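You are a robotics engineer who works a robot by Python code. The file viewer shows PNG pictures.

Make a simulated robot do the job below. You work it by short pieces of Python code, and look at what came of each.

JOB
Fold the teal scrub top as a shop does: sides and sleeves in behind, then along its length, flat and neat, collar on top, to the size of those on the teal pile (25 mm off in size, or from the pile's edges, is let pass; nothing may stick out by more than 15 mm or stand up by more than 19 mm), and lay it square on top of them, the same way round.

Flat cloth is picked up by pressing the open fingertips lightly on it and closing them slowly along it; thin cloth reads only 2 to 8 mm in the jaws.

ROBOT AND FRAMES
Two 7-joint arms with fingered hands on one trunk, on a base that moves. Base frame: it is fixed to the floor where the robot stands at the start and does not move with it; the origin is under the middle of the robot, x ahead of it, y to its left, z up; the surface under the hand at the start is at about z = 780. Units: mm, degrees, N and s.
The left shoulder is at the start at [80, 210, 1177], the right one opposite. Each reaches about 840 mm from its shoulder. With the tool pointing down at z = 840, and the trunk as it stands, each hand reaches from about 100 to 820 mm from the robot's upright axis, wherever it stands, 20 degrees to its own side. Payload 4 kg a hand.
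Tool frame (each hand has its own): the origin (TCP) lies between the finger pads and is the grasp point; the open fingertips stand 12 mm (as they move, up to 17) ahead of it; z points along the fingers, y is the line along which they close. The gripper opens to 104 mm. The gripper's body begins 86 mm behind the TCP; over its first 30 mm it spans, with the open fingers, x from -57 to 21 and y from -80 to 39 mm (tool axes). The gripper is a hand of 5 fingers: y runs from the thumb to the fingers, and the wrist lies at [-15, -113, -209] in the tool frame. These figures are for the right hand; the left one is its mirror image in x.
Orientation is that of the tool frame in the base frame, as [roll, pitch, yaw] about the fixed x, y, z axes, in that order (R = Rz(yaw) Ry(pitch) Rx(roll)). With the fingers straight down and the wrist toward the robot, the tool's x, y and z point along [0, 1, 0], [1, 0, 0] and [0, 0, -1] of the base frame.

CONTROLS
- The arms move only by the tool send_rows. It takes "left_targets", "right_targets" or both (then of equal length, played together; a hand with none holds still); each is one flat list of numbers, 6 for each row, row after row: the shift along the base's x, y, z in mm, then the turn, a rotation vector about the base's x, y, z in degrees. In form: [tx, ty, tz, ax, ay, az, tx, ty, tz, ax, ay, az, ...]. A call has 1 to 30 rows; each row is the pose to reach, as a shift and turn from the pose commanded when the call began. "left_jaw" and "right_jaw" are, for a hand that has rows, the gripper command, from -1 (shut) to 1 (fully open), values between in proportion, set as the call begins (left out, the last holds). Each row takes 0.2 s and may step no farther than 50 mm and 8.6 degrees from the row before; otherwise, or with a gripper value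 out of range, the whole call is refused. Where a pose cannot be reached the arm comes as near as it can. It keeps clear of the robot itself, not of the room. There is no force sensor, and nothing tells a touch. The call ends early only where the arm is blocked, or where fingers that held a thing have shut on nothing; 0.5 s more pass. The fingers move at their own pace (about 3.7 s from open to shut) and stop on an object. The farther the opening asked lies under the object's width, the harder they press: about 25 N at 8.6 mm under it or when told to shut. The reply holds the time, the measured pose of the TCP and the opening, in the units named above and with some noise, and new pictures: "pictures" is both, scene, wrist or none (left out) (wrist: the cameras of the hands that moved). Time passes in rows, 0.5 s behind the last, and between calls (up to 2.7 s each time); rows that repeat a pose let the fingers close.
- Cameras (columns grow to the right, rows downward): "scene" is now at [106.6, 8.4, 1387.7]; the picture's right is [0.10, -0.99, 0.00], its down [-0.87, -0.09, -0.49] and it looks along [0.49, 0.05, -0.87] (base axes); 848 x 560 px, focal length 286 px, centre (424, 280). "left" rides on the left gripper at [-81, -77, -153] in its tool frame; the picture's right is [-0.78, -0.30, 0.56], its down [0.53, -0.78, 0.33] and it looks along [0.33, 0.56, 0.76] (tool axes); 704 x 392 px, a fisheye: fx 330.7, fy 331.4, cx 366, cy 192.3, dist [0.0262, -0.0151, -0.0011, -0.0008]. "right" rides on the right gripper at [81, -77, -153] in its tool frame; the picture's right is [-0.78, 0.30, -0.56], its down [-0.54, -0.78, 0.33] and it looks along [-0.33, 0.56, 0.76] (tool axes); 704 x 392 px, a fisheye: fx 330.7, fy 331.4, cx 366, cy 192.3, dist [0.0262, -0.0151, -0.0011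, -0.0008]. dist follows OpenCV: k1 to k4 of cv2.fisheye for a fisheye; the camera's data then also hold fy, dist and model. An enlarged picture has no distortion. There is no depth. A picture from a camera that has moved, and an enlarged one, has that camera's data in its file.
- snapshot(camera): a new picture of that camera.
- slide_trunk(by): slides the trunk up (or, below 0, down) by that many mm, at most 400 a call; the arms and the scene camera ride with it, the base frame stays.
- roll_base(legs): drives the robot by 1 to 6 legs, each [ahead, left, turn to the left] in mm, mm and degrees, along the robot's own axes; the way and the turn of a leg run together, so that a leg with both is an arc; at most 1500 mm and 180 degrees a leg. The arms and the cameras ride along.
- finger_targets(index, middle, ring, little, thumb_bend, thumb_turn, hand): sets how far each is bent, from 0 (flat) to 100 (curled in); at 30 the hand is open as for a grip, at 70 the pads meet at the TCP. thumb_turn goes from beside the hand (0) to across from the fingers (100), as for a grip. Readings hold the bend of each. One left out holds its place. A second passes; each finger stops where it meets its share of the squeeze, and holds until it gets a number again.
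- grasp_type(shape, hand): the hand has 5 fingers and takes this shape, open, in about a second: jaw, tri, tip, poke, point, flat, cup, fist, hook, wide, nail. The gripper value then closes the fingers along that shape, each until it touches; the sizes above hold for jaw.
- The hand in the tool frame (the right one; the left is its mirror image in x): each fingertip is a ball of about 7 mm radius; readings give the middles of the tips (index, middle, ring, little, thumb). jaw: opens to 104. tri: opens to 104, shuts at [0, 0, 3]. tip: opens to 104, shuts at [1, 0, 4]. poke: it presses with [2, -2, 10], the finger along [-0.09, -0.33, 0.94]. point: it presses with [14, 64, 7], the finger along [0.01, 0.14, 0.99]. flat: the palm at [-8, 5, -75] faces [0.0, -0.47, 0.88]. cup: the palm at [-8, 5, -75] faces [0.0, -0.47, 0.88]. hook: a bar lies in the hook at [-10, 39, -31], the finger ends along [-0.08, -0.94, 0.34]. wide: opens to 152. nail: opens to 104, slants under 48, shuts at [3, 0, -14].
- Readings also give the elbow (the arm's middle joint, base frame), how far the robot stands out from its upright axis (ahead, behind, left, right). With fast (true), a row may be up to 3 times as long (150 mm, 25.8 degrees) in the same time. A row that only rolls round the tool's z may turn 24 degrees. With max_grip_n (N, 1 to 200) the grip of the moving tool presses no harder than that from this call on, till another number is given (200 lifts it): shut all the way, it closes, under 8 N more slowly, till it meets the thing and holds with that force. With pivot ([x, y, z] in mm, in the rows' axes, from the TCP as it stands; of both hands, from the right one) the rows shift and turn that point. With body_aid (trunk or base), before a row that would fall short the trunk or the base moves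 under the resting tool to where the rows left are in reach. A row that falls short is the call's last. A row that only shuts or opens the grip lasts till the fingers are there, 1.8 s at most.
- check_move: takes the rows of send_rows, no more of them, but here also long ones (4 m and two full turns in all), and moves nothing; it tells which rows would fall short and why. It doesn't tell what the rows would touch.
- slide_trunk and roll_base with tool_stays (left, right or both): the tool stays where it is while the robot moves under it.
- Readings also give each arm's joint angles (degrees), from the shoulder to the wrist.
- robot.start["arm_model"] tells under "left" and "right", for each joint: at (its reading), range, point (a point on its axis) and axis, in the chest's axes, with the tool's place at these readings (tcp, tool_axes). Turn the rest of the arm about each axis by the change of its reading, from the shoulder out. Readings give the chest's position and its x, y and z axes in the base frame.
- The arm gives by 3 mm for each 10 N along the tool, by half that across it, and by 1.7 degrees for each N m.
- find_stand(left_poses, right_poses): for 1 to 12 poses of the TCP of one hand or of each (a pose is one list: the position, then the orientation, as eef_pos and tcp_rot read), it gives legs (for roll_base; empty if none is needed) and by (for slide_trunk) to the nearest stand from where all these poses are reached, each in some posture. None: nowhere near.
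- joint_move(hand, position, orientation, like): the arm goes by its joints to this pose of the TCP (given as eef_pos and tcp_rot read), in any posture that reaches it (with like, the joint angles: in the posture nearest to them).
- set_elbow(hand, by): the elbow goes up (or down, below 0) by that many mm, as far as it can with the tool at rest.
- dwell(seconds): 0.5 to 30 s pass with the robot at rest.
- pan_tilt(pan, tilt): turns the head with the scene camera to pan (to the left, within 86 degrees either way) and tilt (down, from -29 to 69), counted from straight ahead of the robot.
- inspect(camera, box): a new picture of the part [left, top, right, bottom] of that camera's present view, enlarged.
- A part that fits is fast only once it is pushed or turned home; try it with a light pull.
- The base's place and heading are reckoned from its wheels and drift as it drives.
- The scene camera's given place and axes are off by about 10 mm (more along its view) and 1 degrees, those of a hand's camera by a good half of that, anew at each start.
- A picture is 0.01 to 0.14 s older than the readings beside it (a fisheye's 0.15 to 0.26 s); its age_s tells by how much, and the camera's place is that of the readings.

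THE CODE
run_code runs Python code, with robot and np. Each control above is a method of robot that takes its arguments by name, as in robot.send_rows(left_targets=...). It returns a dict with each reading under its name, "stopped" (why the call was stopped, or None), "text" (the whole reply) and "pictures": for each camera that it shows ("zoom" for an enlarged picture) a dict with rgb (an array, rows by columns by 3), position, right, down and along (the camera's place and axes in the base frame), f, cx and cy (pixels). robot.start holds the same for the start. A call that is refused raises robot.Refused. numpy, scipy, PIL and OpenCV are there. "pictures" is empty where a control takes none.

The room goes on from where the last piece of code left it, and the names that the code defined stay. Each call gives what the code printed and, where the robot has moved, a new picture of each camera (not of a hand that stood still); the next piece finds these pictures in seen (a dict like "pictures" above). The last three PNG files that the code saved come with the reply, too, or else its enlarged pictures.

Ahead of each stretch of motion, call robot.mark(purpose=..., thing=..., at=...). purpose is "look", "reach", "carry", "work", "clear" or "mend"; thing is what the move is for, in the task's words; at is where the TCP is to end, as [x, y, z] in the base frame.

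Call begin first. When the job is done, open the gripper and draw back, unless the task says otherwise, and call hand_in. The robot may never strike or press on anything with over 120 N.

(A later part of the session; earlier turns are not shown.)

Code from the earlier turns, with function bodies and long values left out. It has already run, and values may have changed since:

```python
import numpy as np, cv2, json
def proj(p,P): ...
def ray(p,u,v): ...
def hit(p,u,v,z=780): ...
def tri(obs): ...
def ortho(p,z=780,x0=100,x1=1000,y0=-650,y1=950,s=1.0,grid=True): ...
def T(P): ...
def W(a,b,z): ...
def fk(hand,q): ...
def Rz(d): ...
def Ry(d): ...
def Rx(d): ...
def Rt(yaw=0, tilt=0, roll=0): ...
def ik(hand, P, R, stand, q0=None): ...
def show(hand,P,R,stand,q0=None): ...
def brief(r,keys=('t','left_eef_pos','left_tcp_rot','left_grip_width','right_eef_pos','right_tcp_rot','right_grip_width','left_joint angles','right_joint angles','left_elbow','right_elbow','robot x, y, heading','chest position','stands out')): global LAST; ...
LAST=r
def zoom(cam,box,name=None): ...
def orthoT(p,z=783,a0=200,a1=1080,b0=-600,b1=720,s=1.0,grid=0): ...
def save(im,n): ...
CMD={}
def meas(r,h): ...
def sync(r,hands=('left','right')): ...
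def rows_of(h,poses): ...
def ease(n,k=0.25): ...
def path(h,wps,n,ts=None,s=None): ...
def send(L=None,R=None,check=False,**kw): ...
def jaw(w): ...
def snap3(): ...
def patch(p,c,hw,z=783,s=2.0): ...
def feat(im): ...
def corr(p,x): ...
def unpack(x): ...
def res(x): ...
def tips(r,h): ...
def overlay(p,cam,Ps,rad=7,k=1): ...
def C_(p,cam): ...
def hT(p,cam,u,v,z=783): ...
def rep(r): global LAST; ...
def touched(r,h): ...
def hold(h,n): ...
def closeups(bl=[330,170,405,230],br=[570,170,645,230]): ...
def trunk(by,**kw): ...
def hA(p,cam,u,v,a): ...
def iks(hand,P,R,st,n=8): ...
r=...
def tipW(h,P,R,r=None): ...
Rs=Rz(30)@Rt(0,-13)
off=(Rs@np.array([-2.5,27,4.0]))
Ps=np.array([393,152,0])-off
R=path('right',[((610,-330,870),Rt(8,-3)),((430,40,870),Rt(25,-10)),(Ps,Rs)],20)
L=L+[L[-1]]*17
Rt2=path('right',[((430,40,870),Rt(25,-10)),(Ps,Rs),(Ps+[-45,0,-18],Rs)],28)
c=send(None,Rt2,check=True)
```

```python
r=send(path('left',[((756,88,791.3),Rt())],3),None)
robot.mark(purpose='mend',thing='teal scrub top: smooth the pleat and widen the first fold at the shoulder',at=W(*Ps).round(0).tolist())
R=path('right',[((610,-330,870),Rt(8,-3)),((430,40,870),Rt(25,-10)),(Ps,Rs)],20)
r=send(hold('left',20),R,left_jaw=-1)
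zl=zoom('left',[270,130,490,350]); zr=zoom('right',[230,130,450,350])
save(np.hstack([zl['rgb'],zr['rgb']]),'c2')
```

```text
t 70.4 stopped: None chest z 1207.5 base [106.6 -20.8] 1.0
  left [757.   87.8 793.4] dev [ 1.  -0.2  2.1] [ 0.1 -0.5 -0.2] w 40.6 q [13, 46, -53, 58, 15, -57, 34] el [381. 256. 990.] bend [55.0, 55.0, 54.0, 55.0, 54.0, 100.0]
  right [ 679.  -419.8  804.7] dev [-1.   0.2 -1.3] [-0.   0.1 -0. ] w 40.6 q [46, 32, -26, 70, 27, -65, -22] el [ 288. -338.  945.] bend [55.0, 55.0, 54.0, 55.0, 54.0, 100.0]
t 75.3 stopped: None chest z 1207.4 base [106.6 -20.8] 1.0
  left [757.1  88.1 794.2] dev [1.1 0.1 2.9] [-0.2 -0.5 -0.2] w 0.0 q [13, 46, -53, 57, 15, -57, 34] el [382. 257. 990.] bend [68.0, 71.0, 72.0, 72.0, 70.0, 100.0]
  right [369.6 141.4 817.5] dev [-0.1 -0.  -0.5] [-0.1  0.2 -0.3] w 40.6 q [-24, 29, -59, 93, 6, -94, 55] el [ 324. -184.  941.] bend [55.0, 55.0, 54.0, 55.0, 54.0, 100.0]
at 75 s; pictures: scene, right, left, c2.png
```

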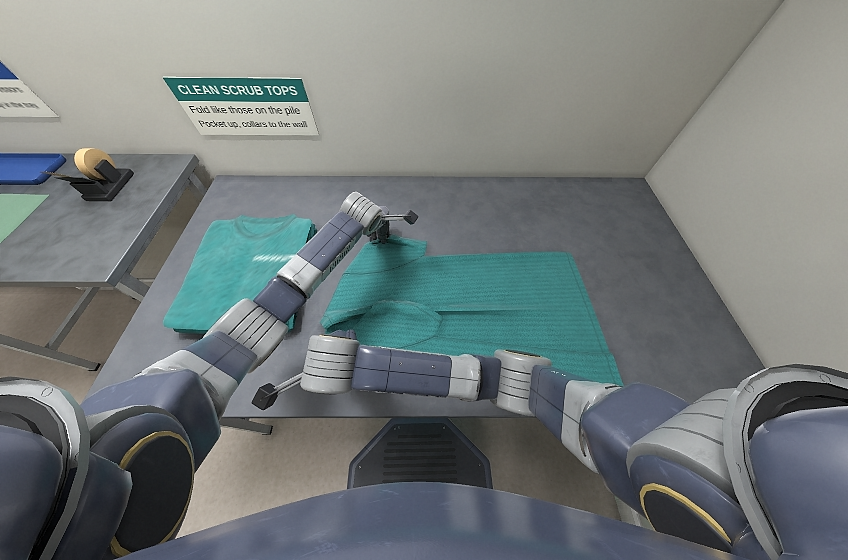

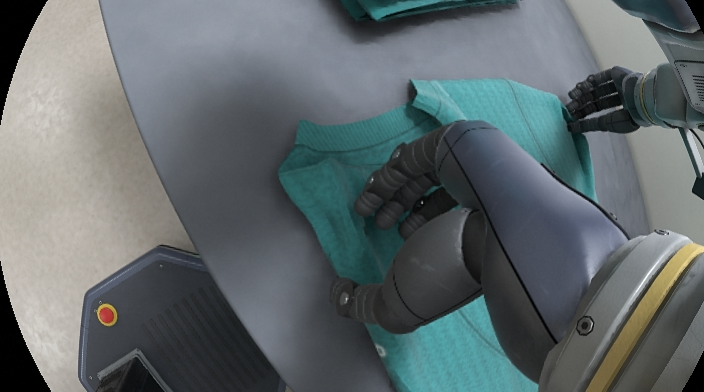

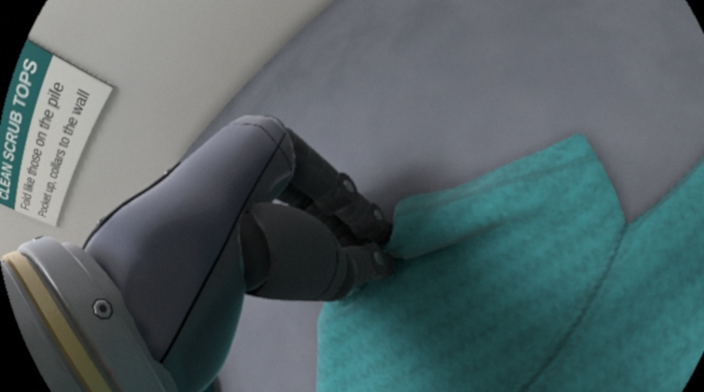

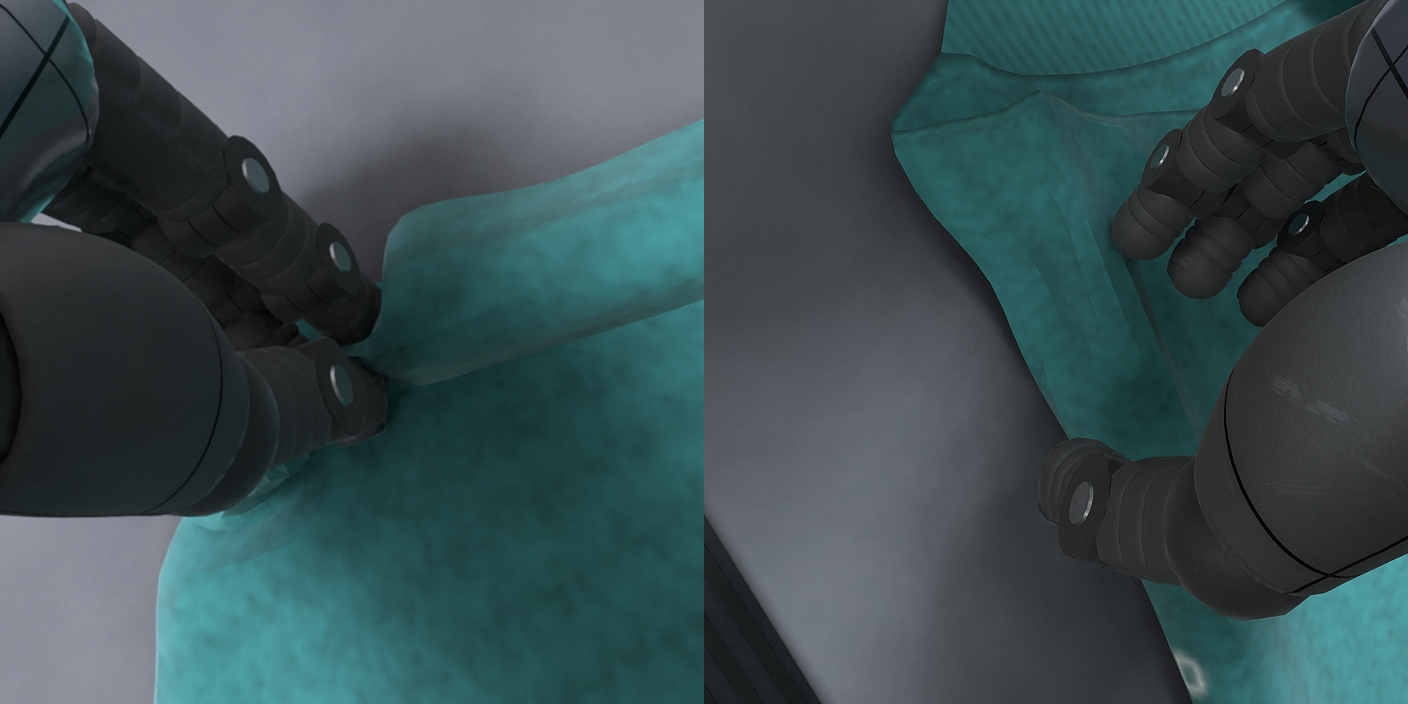

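```python
Rs=Rz(18)@Rt(0,-13); off=(Rs@np.array([-2.5,27,4.0]))
Ps=np.array([381,156,0])-off; Ps[2]=800.5
r=send(None,path('right',[(Ps,Rs)],4))
if touched(r,'right')<0.6:
    Ps[2]=798.5; r=send(None,path('right',[(Ps,Rs)],1))
r=send(path('left',[((760,88,801),Rt()),((794,86,803),Rt())],7),None)
zl=zoom('left',[270,130,490,350]); zr=zoom('right',[230,70,510,350])
save(np.hstack([zl['rgb'],zr['rgb']]),'c2')
s=zoom('scene',[300,200,640,410]); save(orthoT(C_(s,'scene'),z=780,a0=270,a1=870,b0=-520,b1=300,s=1.6,grid=50),'o2')
```

```text
t 76.4 stopped: None chest z 1207.5 base [106.7 -20.9] 1.0
  left [757.1  88.  794.2] dev [1.1 0.  2.9] [-0.2 -0.5 -0.2] w 0.0 q [13, 46, -53, 57, 15, -57, 34] el [382. 257. 990.] bend [68.0, 71.0, 72.0, 72.0, 70.0, 100.0]
  right [357.5 150.7 801.5] dev [1.4 0.2 1. ] [ 0.1 -0.2 -0.4] w 40.6 q [-31, 29, -57, 88, 1, -96, 70] el [ 316. -170.  940.] bend [55.0, 55.0, 54.0, 55.0, 54.0, 100.0]
t 78.4 stopped: None chest z 1207.4 base [106.6 -20.8] 1.0
  left [793.9  86.7 801.5] dev [-0.1  0.7 -1.5] [-0.  -0.2 -0.2] w 0.0 q [7, 53, -50, 45, 19, -53, 32] el [ 411.  239. 1015.] bend [68.0, 71.0, 72.0, 72.0, 70.0, 100.0]
  right [357.5 150.7 801.9] dev [1.4 0.2 1.4] [ 0.1 -0.2 -0.4] w 39.8 q [-31, 29, -57, 89, 1, -97, 70] el [ 316. -170.  940.] bend [55.0, 55.0, 54.0, 55.0, 54.0, 100.0]
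at 79 s; pictures: scene, right, left, c2.png, o2.png
```

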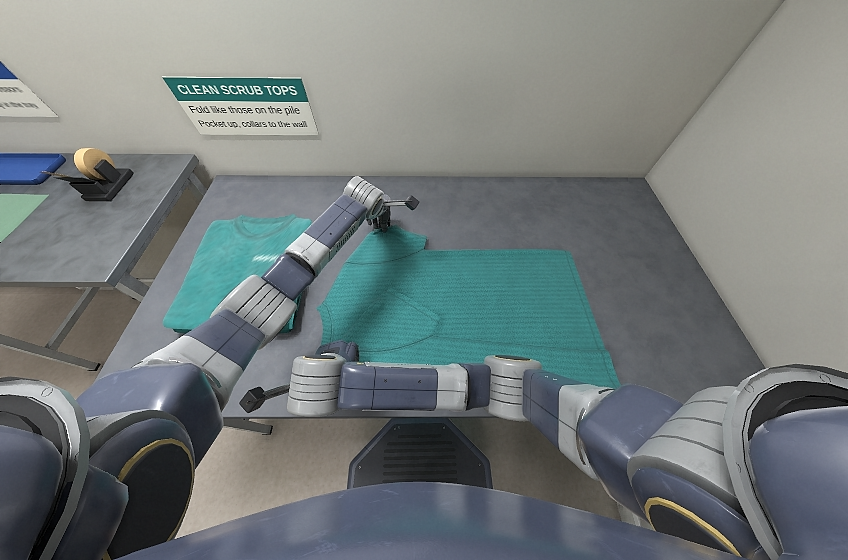

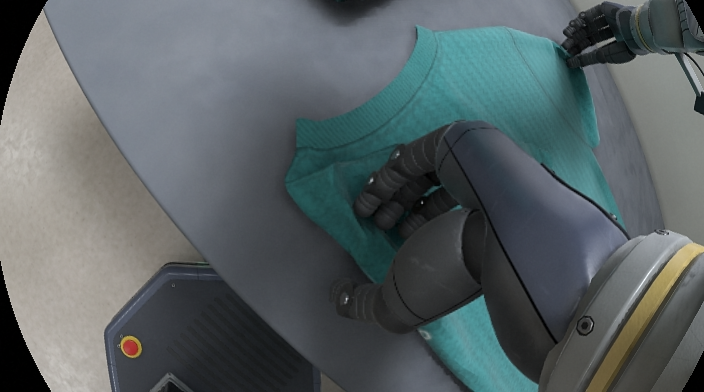

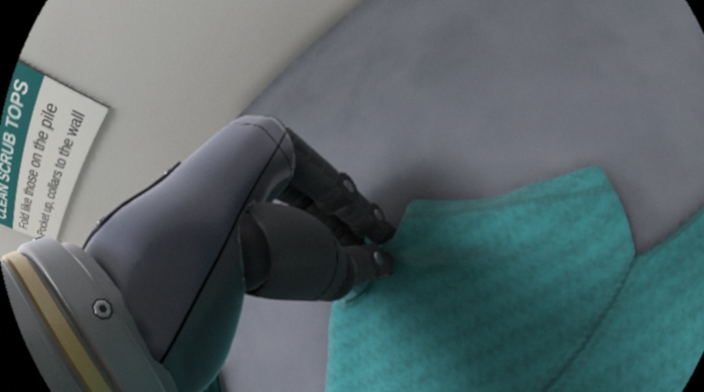

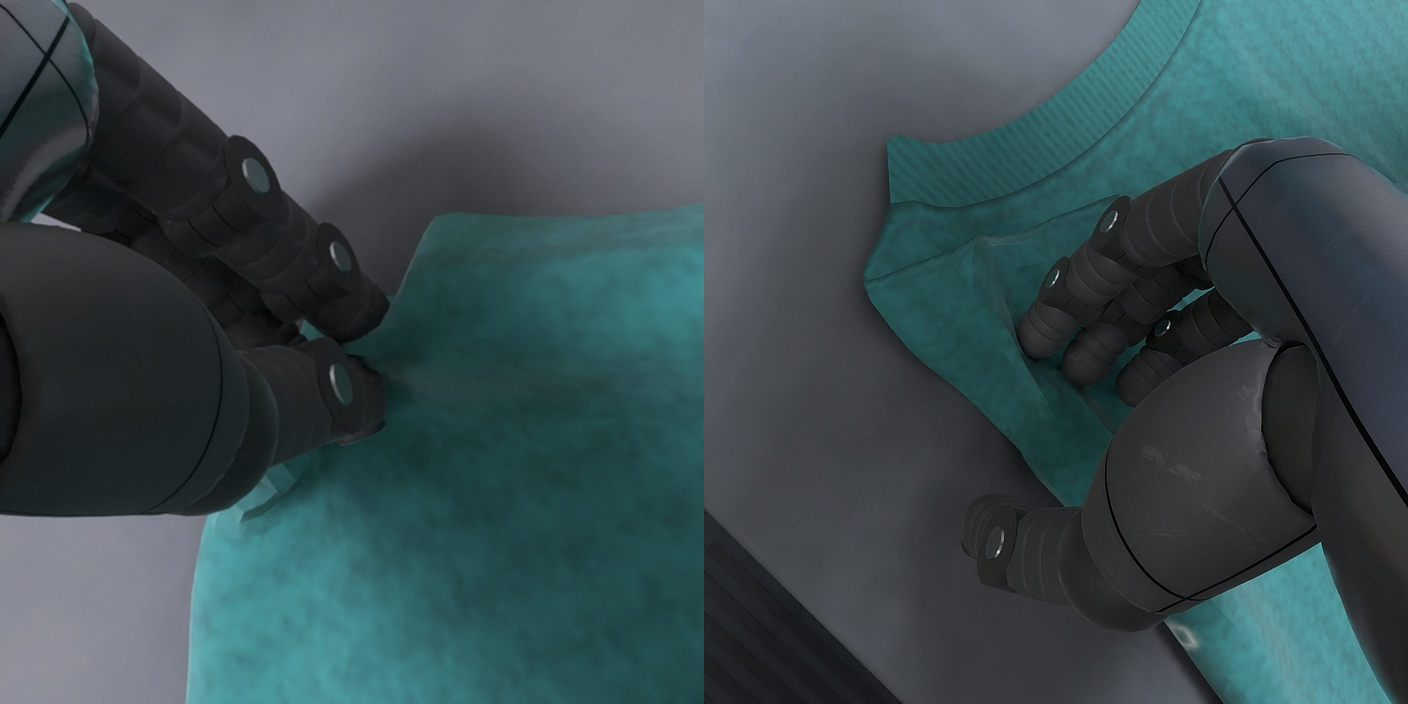

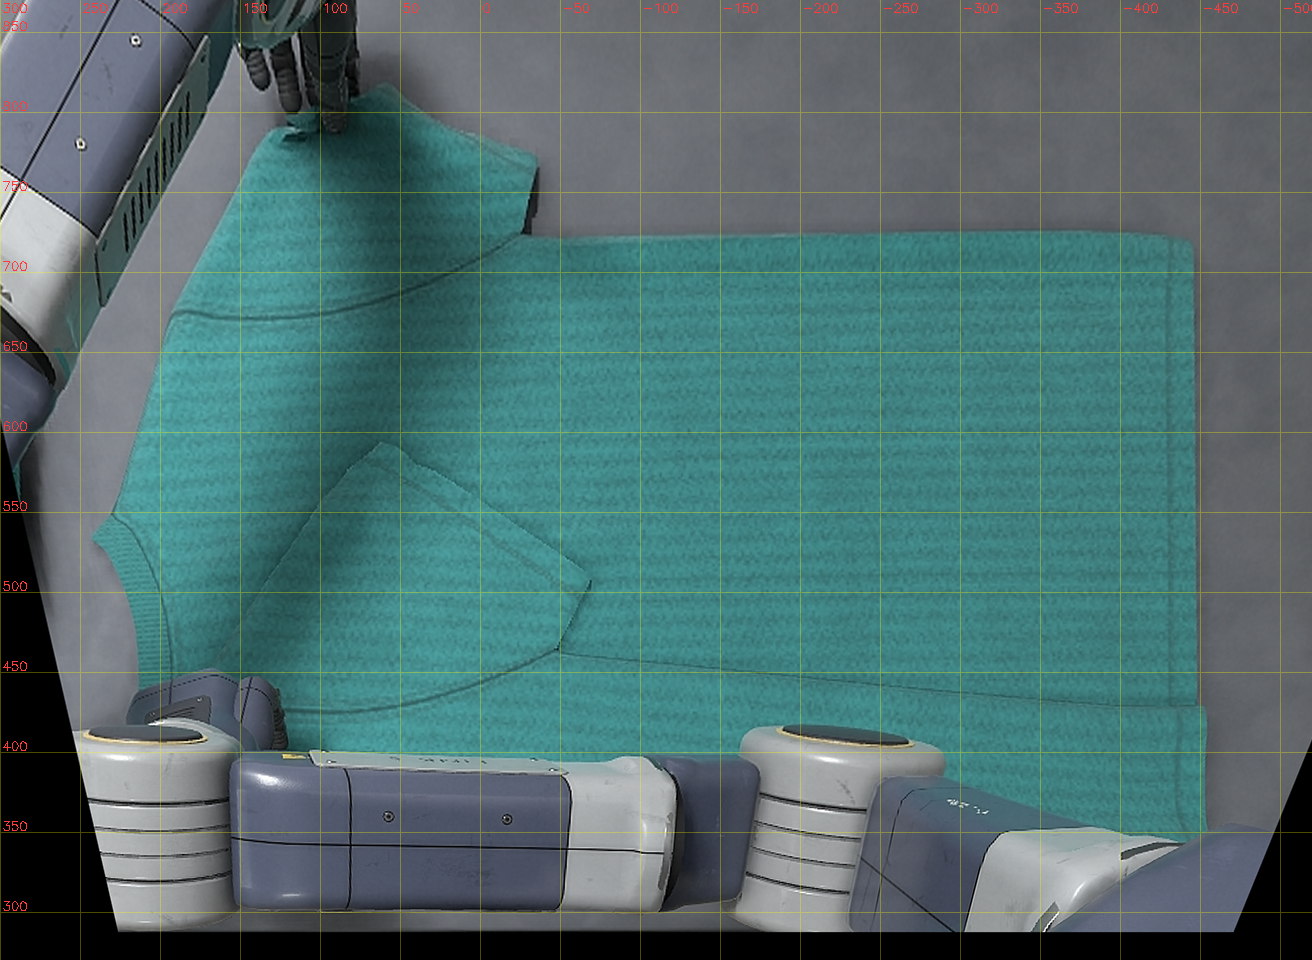

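```python
P=CMD['right'][0]+[-22,0,0]
r=send(None,path('right',[(P,Rs)],6))
zr=zoom('right',[230,70,510,350]); zl=zoom('left',[270,130,490,350])
save(np.hstack([zl['rgb'],zr['rgb']]),'c2')
s=zoom('scene',[300,200,640,410]); save(orthoT(C_(s,'scene'),z=780,a0=270,a1=870,b0=-520,b1=300,s=1.6,grid=50),'o2')
pr=robot.snapshot(camera='right')['pictures']['right']
save(orthoT(C_(pr,'right'),z=781,a0=280,a1=600,b0=-20,b1=300,s=2.5,grid=50),'o1')
```

```text
t 80.2 stopped: None chest z 1207.4 base [106.7 -20.9] 1.0
  left [793.9  86.8 801.1] dev [-0.1  0.8 -1.9] [-0.  -0.1 -0.2] w 0.0 q [7, 53, -50, 45, 19, -53, 32] el [ 410.  240. 1015.] bend [68.0, 71.0, 72.0, 72.0, 70.0, 100.0]
  right [336.6 150.9 802.4] dev [2.6 0.4 1.9] [ 0.1 -0.4 -0.5] w 39.4 q [-34, 28, -57, 90, 0, -98, 73] el [ 310. -167.  938.] bend [54.0, 55.0, 54.0, 55.0, 54.0, 100.0]
at 80 s; pictures: scene, right, c2.png, o2.png, o1.png
```

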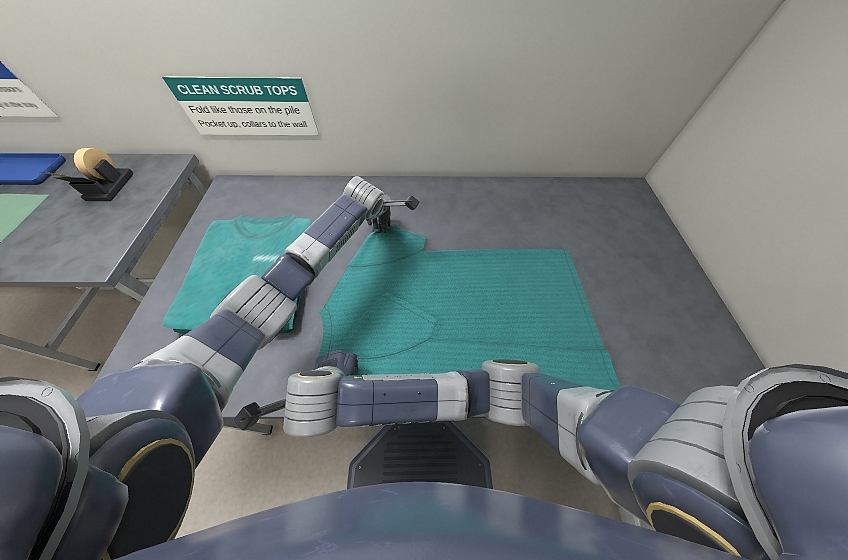

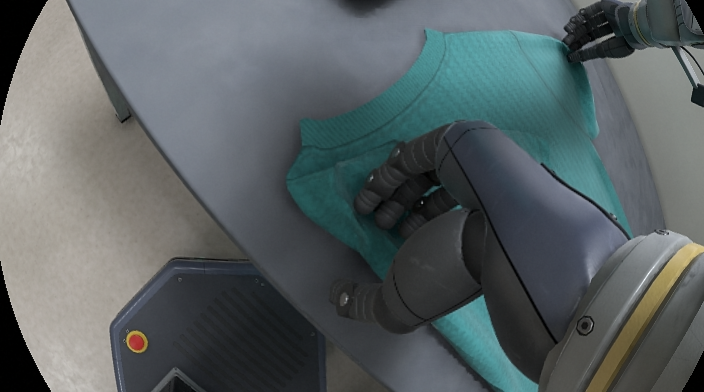

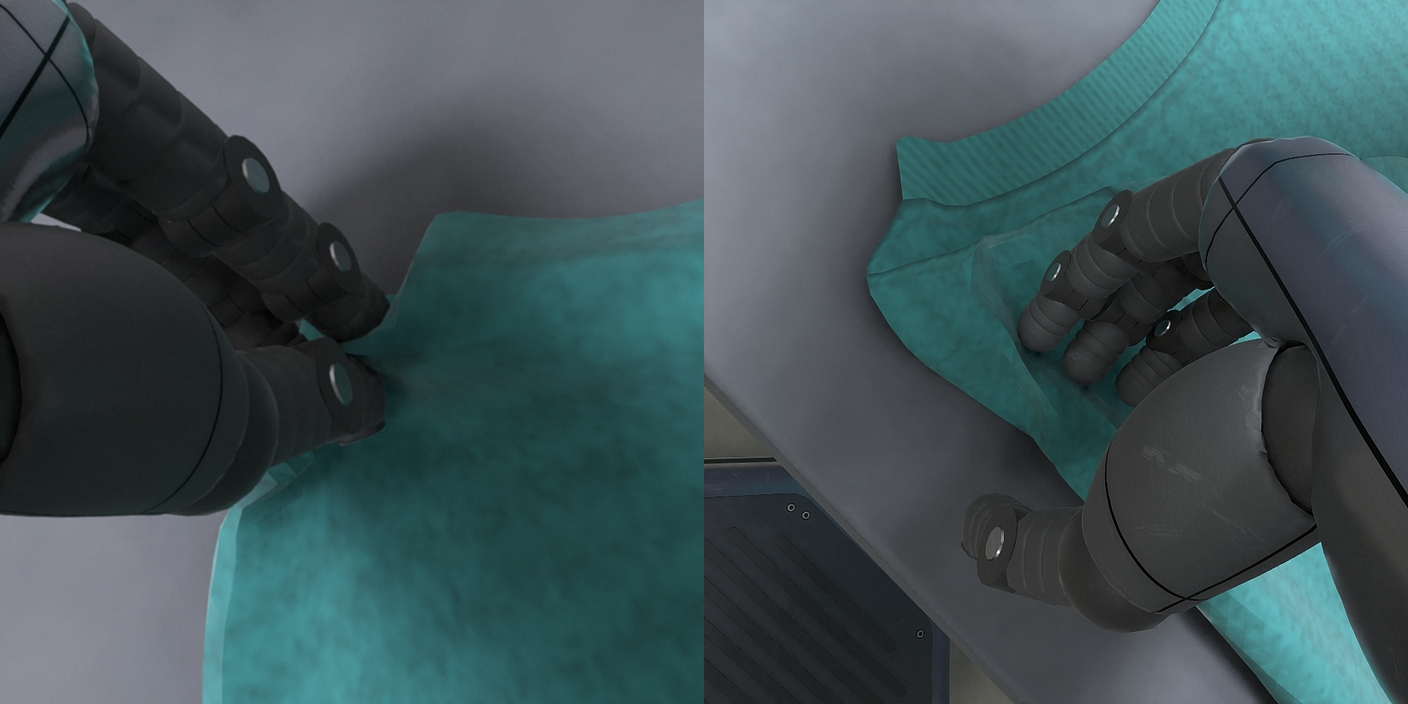

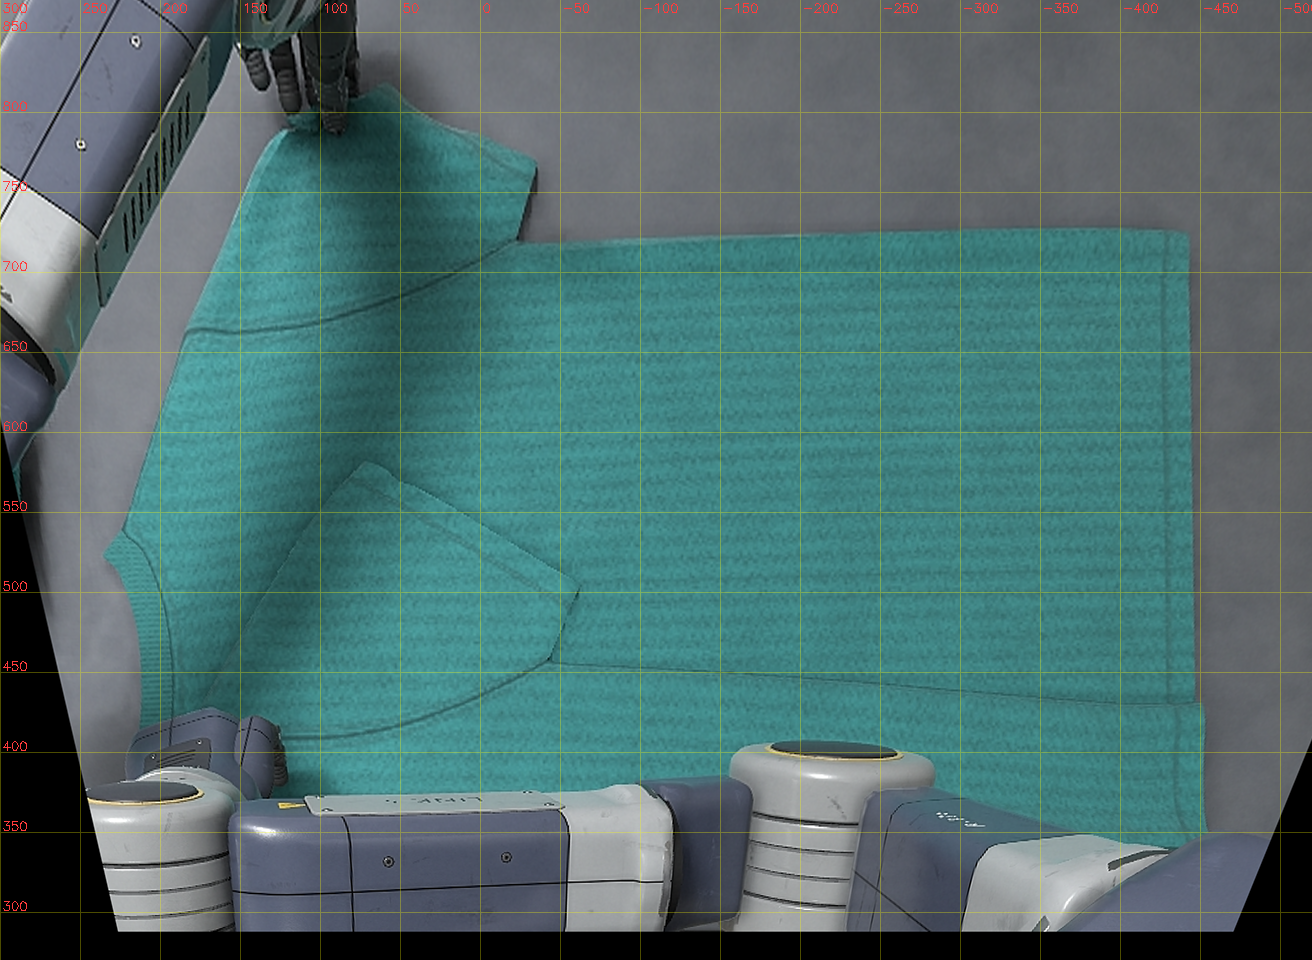

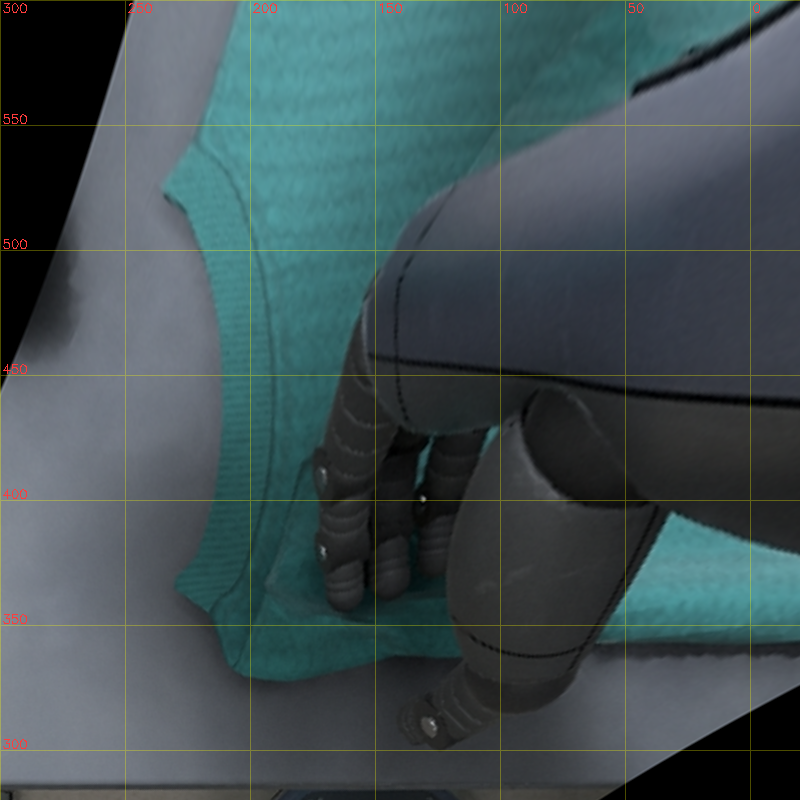

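```python
P=CMD['right'][0]+[-18,0,0.8]
r=send(None,path('right',[(P,Rs)],6))
zr=zoom('right',[230,70,510,350]); zl=zoom('left',[270,130,490,350])
save(np.hstack([zl['rgb'],zr['rgb']]),'c2')
s=zoom('scene',[300,200,640,410]); save(orthoT(C_(s,'scene'),z=780,a0=270,a1=870,b0=-520,b1=300,s=1.6,grid=50),'o2')
pr=robot.snapshot(camera='right')['pictures']['right']
save(orthoT(C_(pr,'right'),z=781,a0=280,a1=600,b0=-20,b1=300,s=2.5,grid=50),'o1')
```

```text
t 81.9 stopped: None chest z 1207.4 base [106.6 -20.8] 1.0
  left [793.8  87.  801.2] dev [-0.2  1.  -1.8] [-0.  -0.1 -0.2] w 0.0 q [7, 53, -50, 45, 19, -53, 32] el [ 410.  240. 1015.] bend [68.0, 71.0, 72.0, 72.0, 70.0, 100.0]
  right [318.2 151.4 801.9] dev [2.2 0.9 0.6] [-0.  -0.2 -0.5] w 40.6 q [-36, 28, -58, 91, 0, -100, 75] el [ 305. -164.  937.] bend [55.0, 54.0, 54.0, 55.0, 54.0, 100.0]
at 83 s; pictures: scene, right, c2.png, o2.png, o1.png
```

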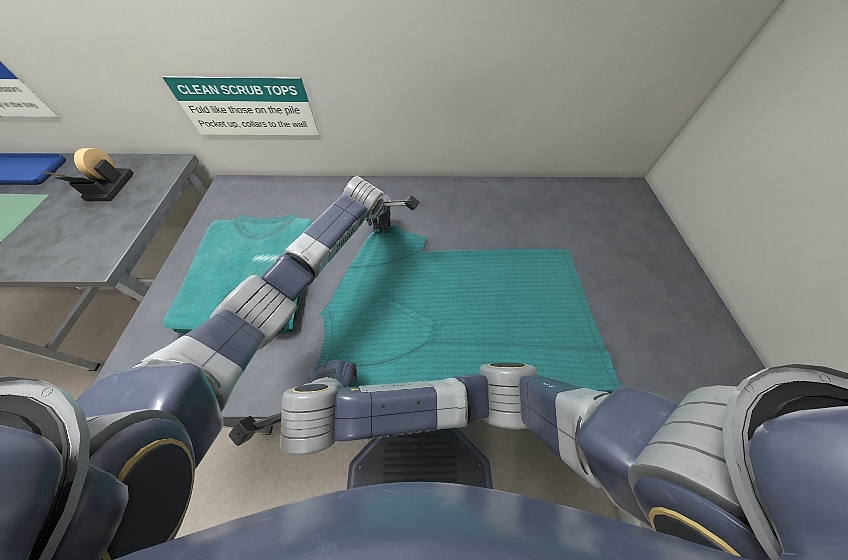

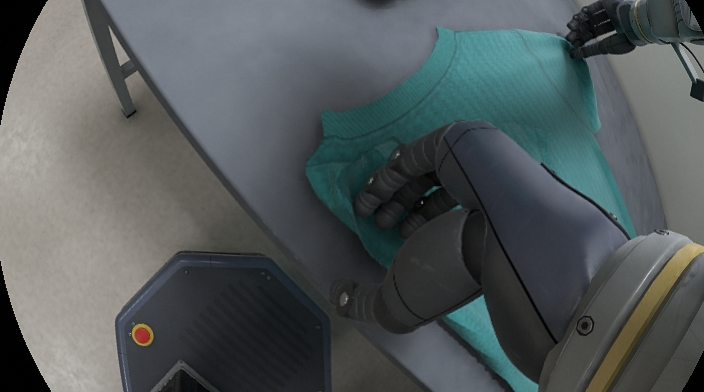

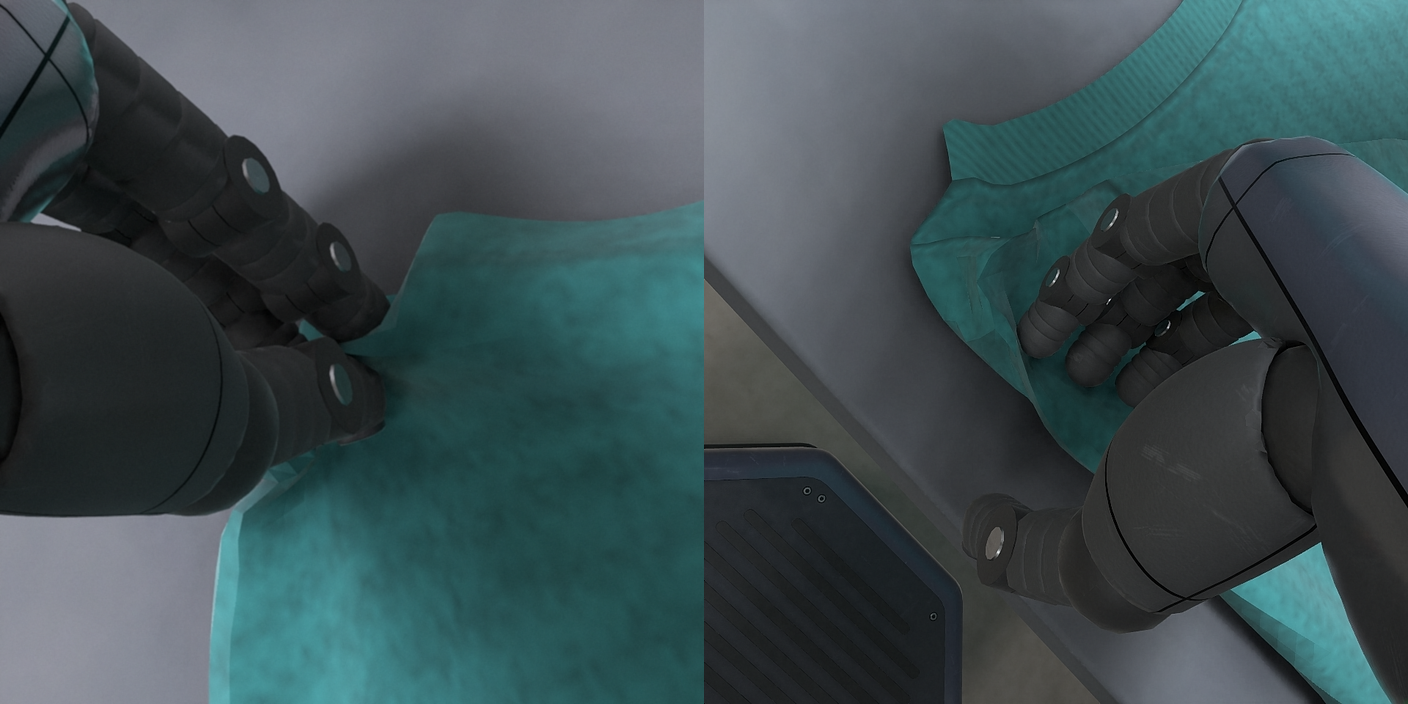

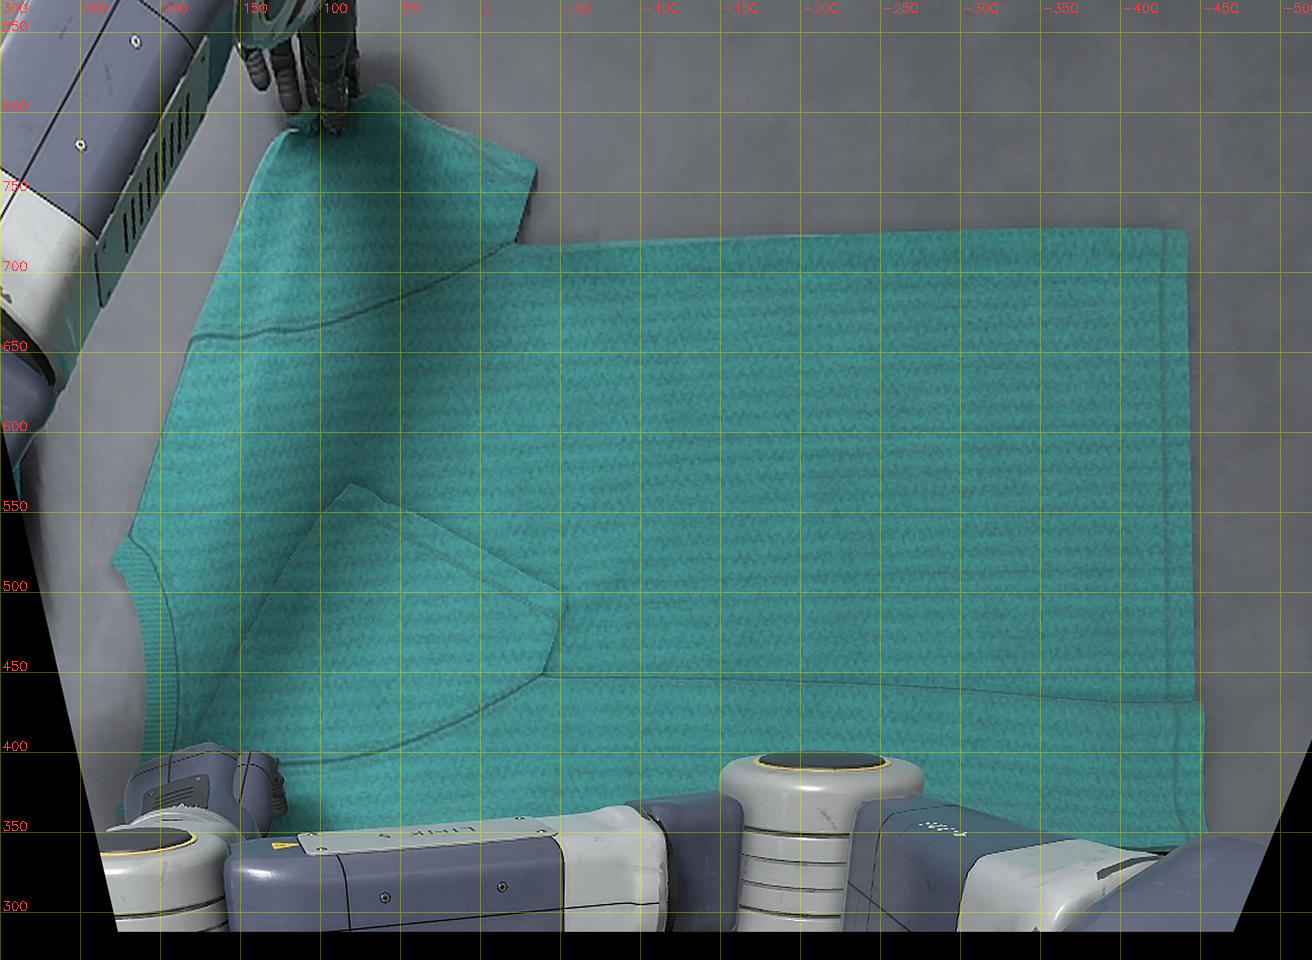

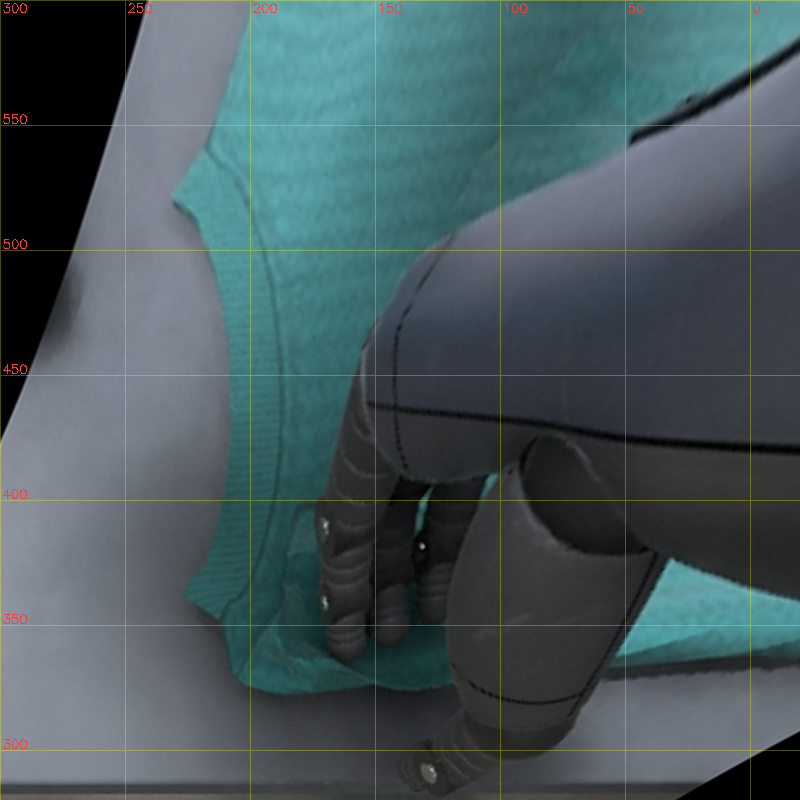

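```python
P=CMD['right'][0]+[-18,2,-0.4]
r=send(None,path('right',[(P,Rs)],6))
zr=zoom('right',[260,100,460,300],'c2')
pr=robot.snapshot(camera='right')['pictures']['right']
save(orthoT(C_(pr,'right'),z=781,a0=260,a1=560,b0=-20,b1=300,s=2.5,grid=50),'o1')
```

```text
t 84.8 stopped: None chest z 1207.4 base [106.6 -20.8] 1.0
  left [793.7  86.9 801.6] dev [-0.3  0.9 -1.4] [-0.  -0.1 -0.2] w 0.0 q [7, 53, -50, 46, 19, -53, 32] el [ 410.  241. 1015.] bend [68.0, 71.0, 72.0, 72.0, 70.0, 100.0]
  right [298.7 152.4 800.1] dev [ 0.7 -0.1 -0.8] [-0.1  0.1 -0.3] w 39.8 q [-38, 27, -58, 91, -1, -101, 77] el [ 300. -160.  936.] bend [54.0, 55.0, 54.0, 55.0, 54.0, 100.0]
at 85 s; pictures: scene, right, c2.png, o1.png
```

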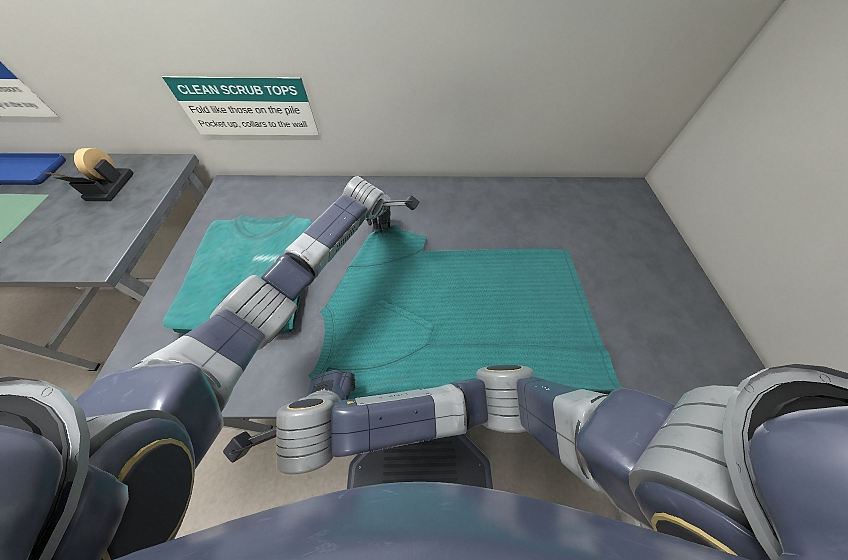

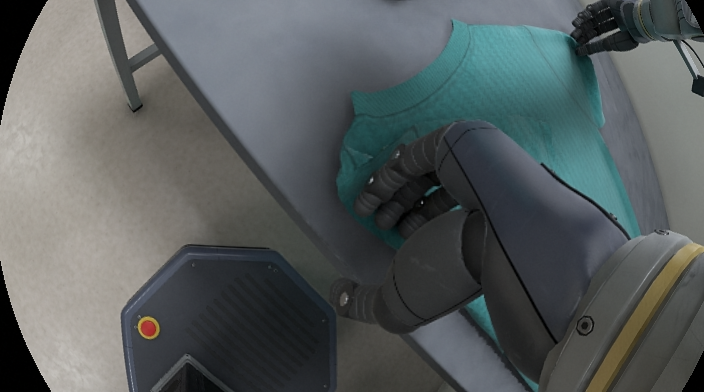

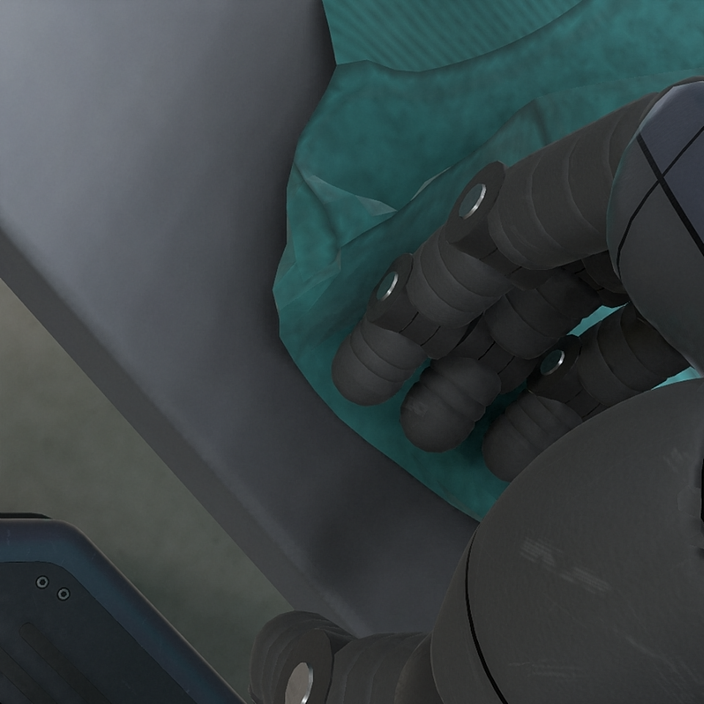

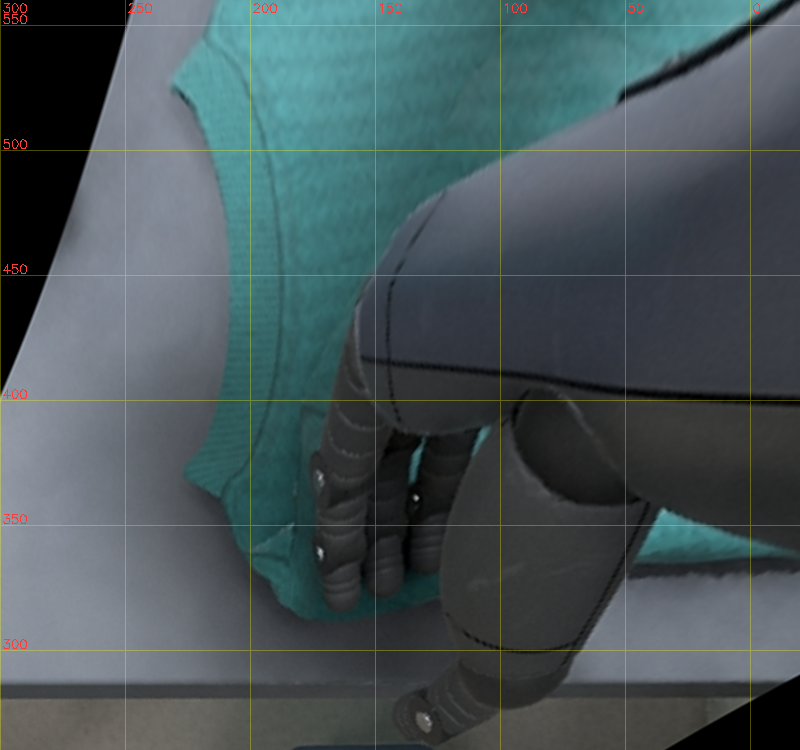

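```python
robot.mark(purpose='reach',thing='teal scrub top, far hem corner',at=W(693,-424,792).round(0).tolist())
P=CMD['right'][0]
r=send(None,path('right',[(P+[0,0,20],Rs),((380,90,880),Rt(12,-8))],6))
zr=zoom('right',[130,60,370,300],'c2')
R=path('right',[((600,-300,875),Rt(3,-2)),((694,-423,806),Rt())],16)
r=send(None,R)
zr=zoom('right',[260,130,480,350],'c1')
s=zoom('scene',[290,210,640,420]); save(orthoT(C_(s,'scene'),z=780,a0=270,a1=870,b0=-520,b1=300,s=1.6,grid=50),'o2')
```

```text
t 86.8 stopped: None chest z 1206.8 base [106.6 -20.8] 1.0
  left [793.5  86.8 801.6] dev [-0.5  0.8 -1.4] [-0.  -0.2 -0.2] w 0.0 q [7, 53, -50, 46, 19, -53, 32] el [ 410.  241. 1014.] bend [68.0, 71.0, 72.0, 72.0, 70.0, 100.0]
  right [380.5  89.8 879.1] dev [ 0.5 -0.2 -0.9] [-0.   0.1 -0.1] w 39.8 q [-22, 28, -58, 108, -4, -112, 66] el [ 317. -193.  936.] bend [54.0, 54.0, 54.0, 55.0, 54.0, 100.0]
t 91.1 stopped: None chest z 1207.4 base [106.7 -20.9] 1.0
  left [793.7  85.8 801.4] dev [-0.3 -0.2 -1.6] [ 0.1 -0.1 -0.2] w 0.0 q [7, 52, -50, 46, 19, -53, 32] el [ 410.  241. 1015.] bend [68.0, 71.0, 72.0, 72.0, 70.0, 100.0]
  right [ 693.9 -422.8  804.8] dev [-0.1  0.2 -1.2] [ 0.3  0.2 -0.2] w 39.8 q [45, 35, -27, 67, 28, -64, -21] el [ 300. -345.  952.] bend [54.0, 54.0, 54.0, 55.0, 54.0, 100.0]
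at 91 s; pictures: scene, right, c2.png, c1.png, o2.png
```

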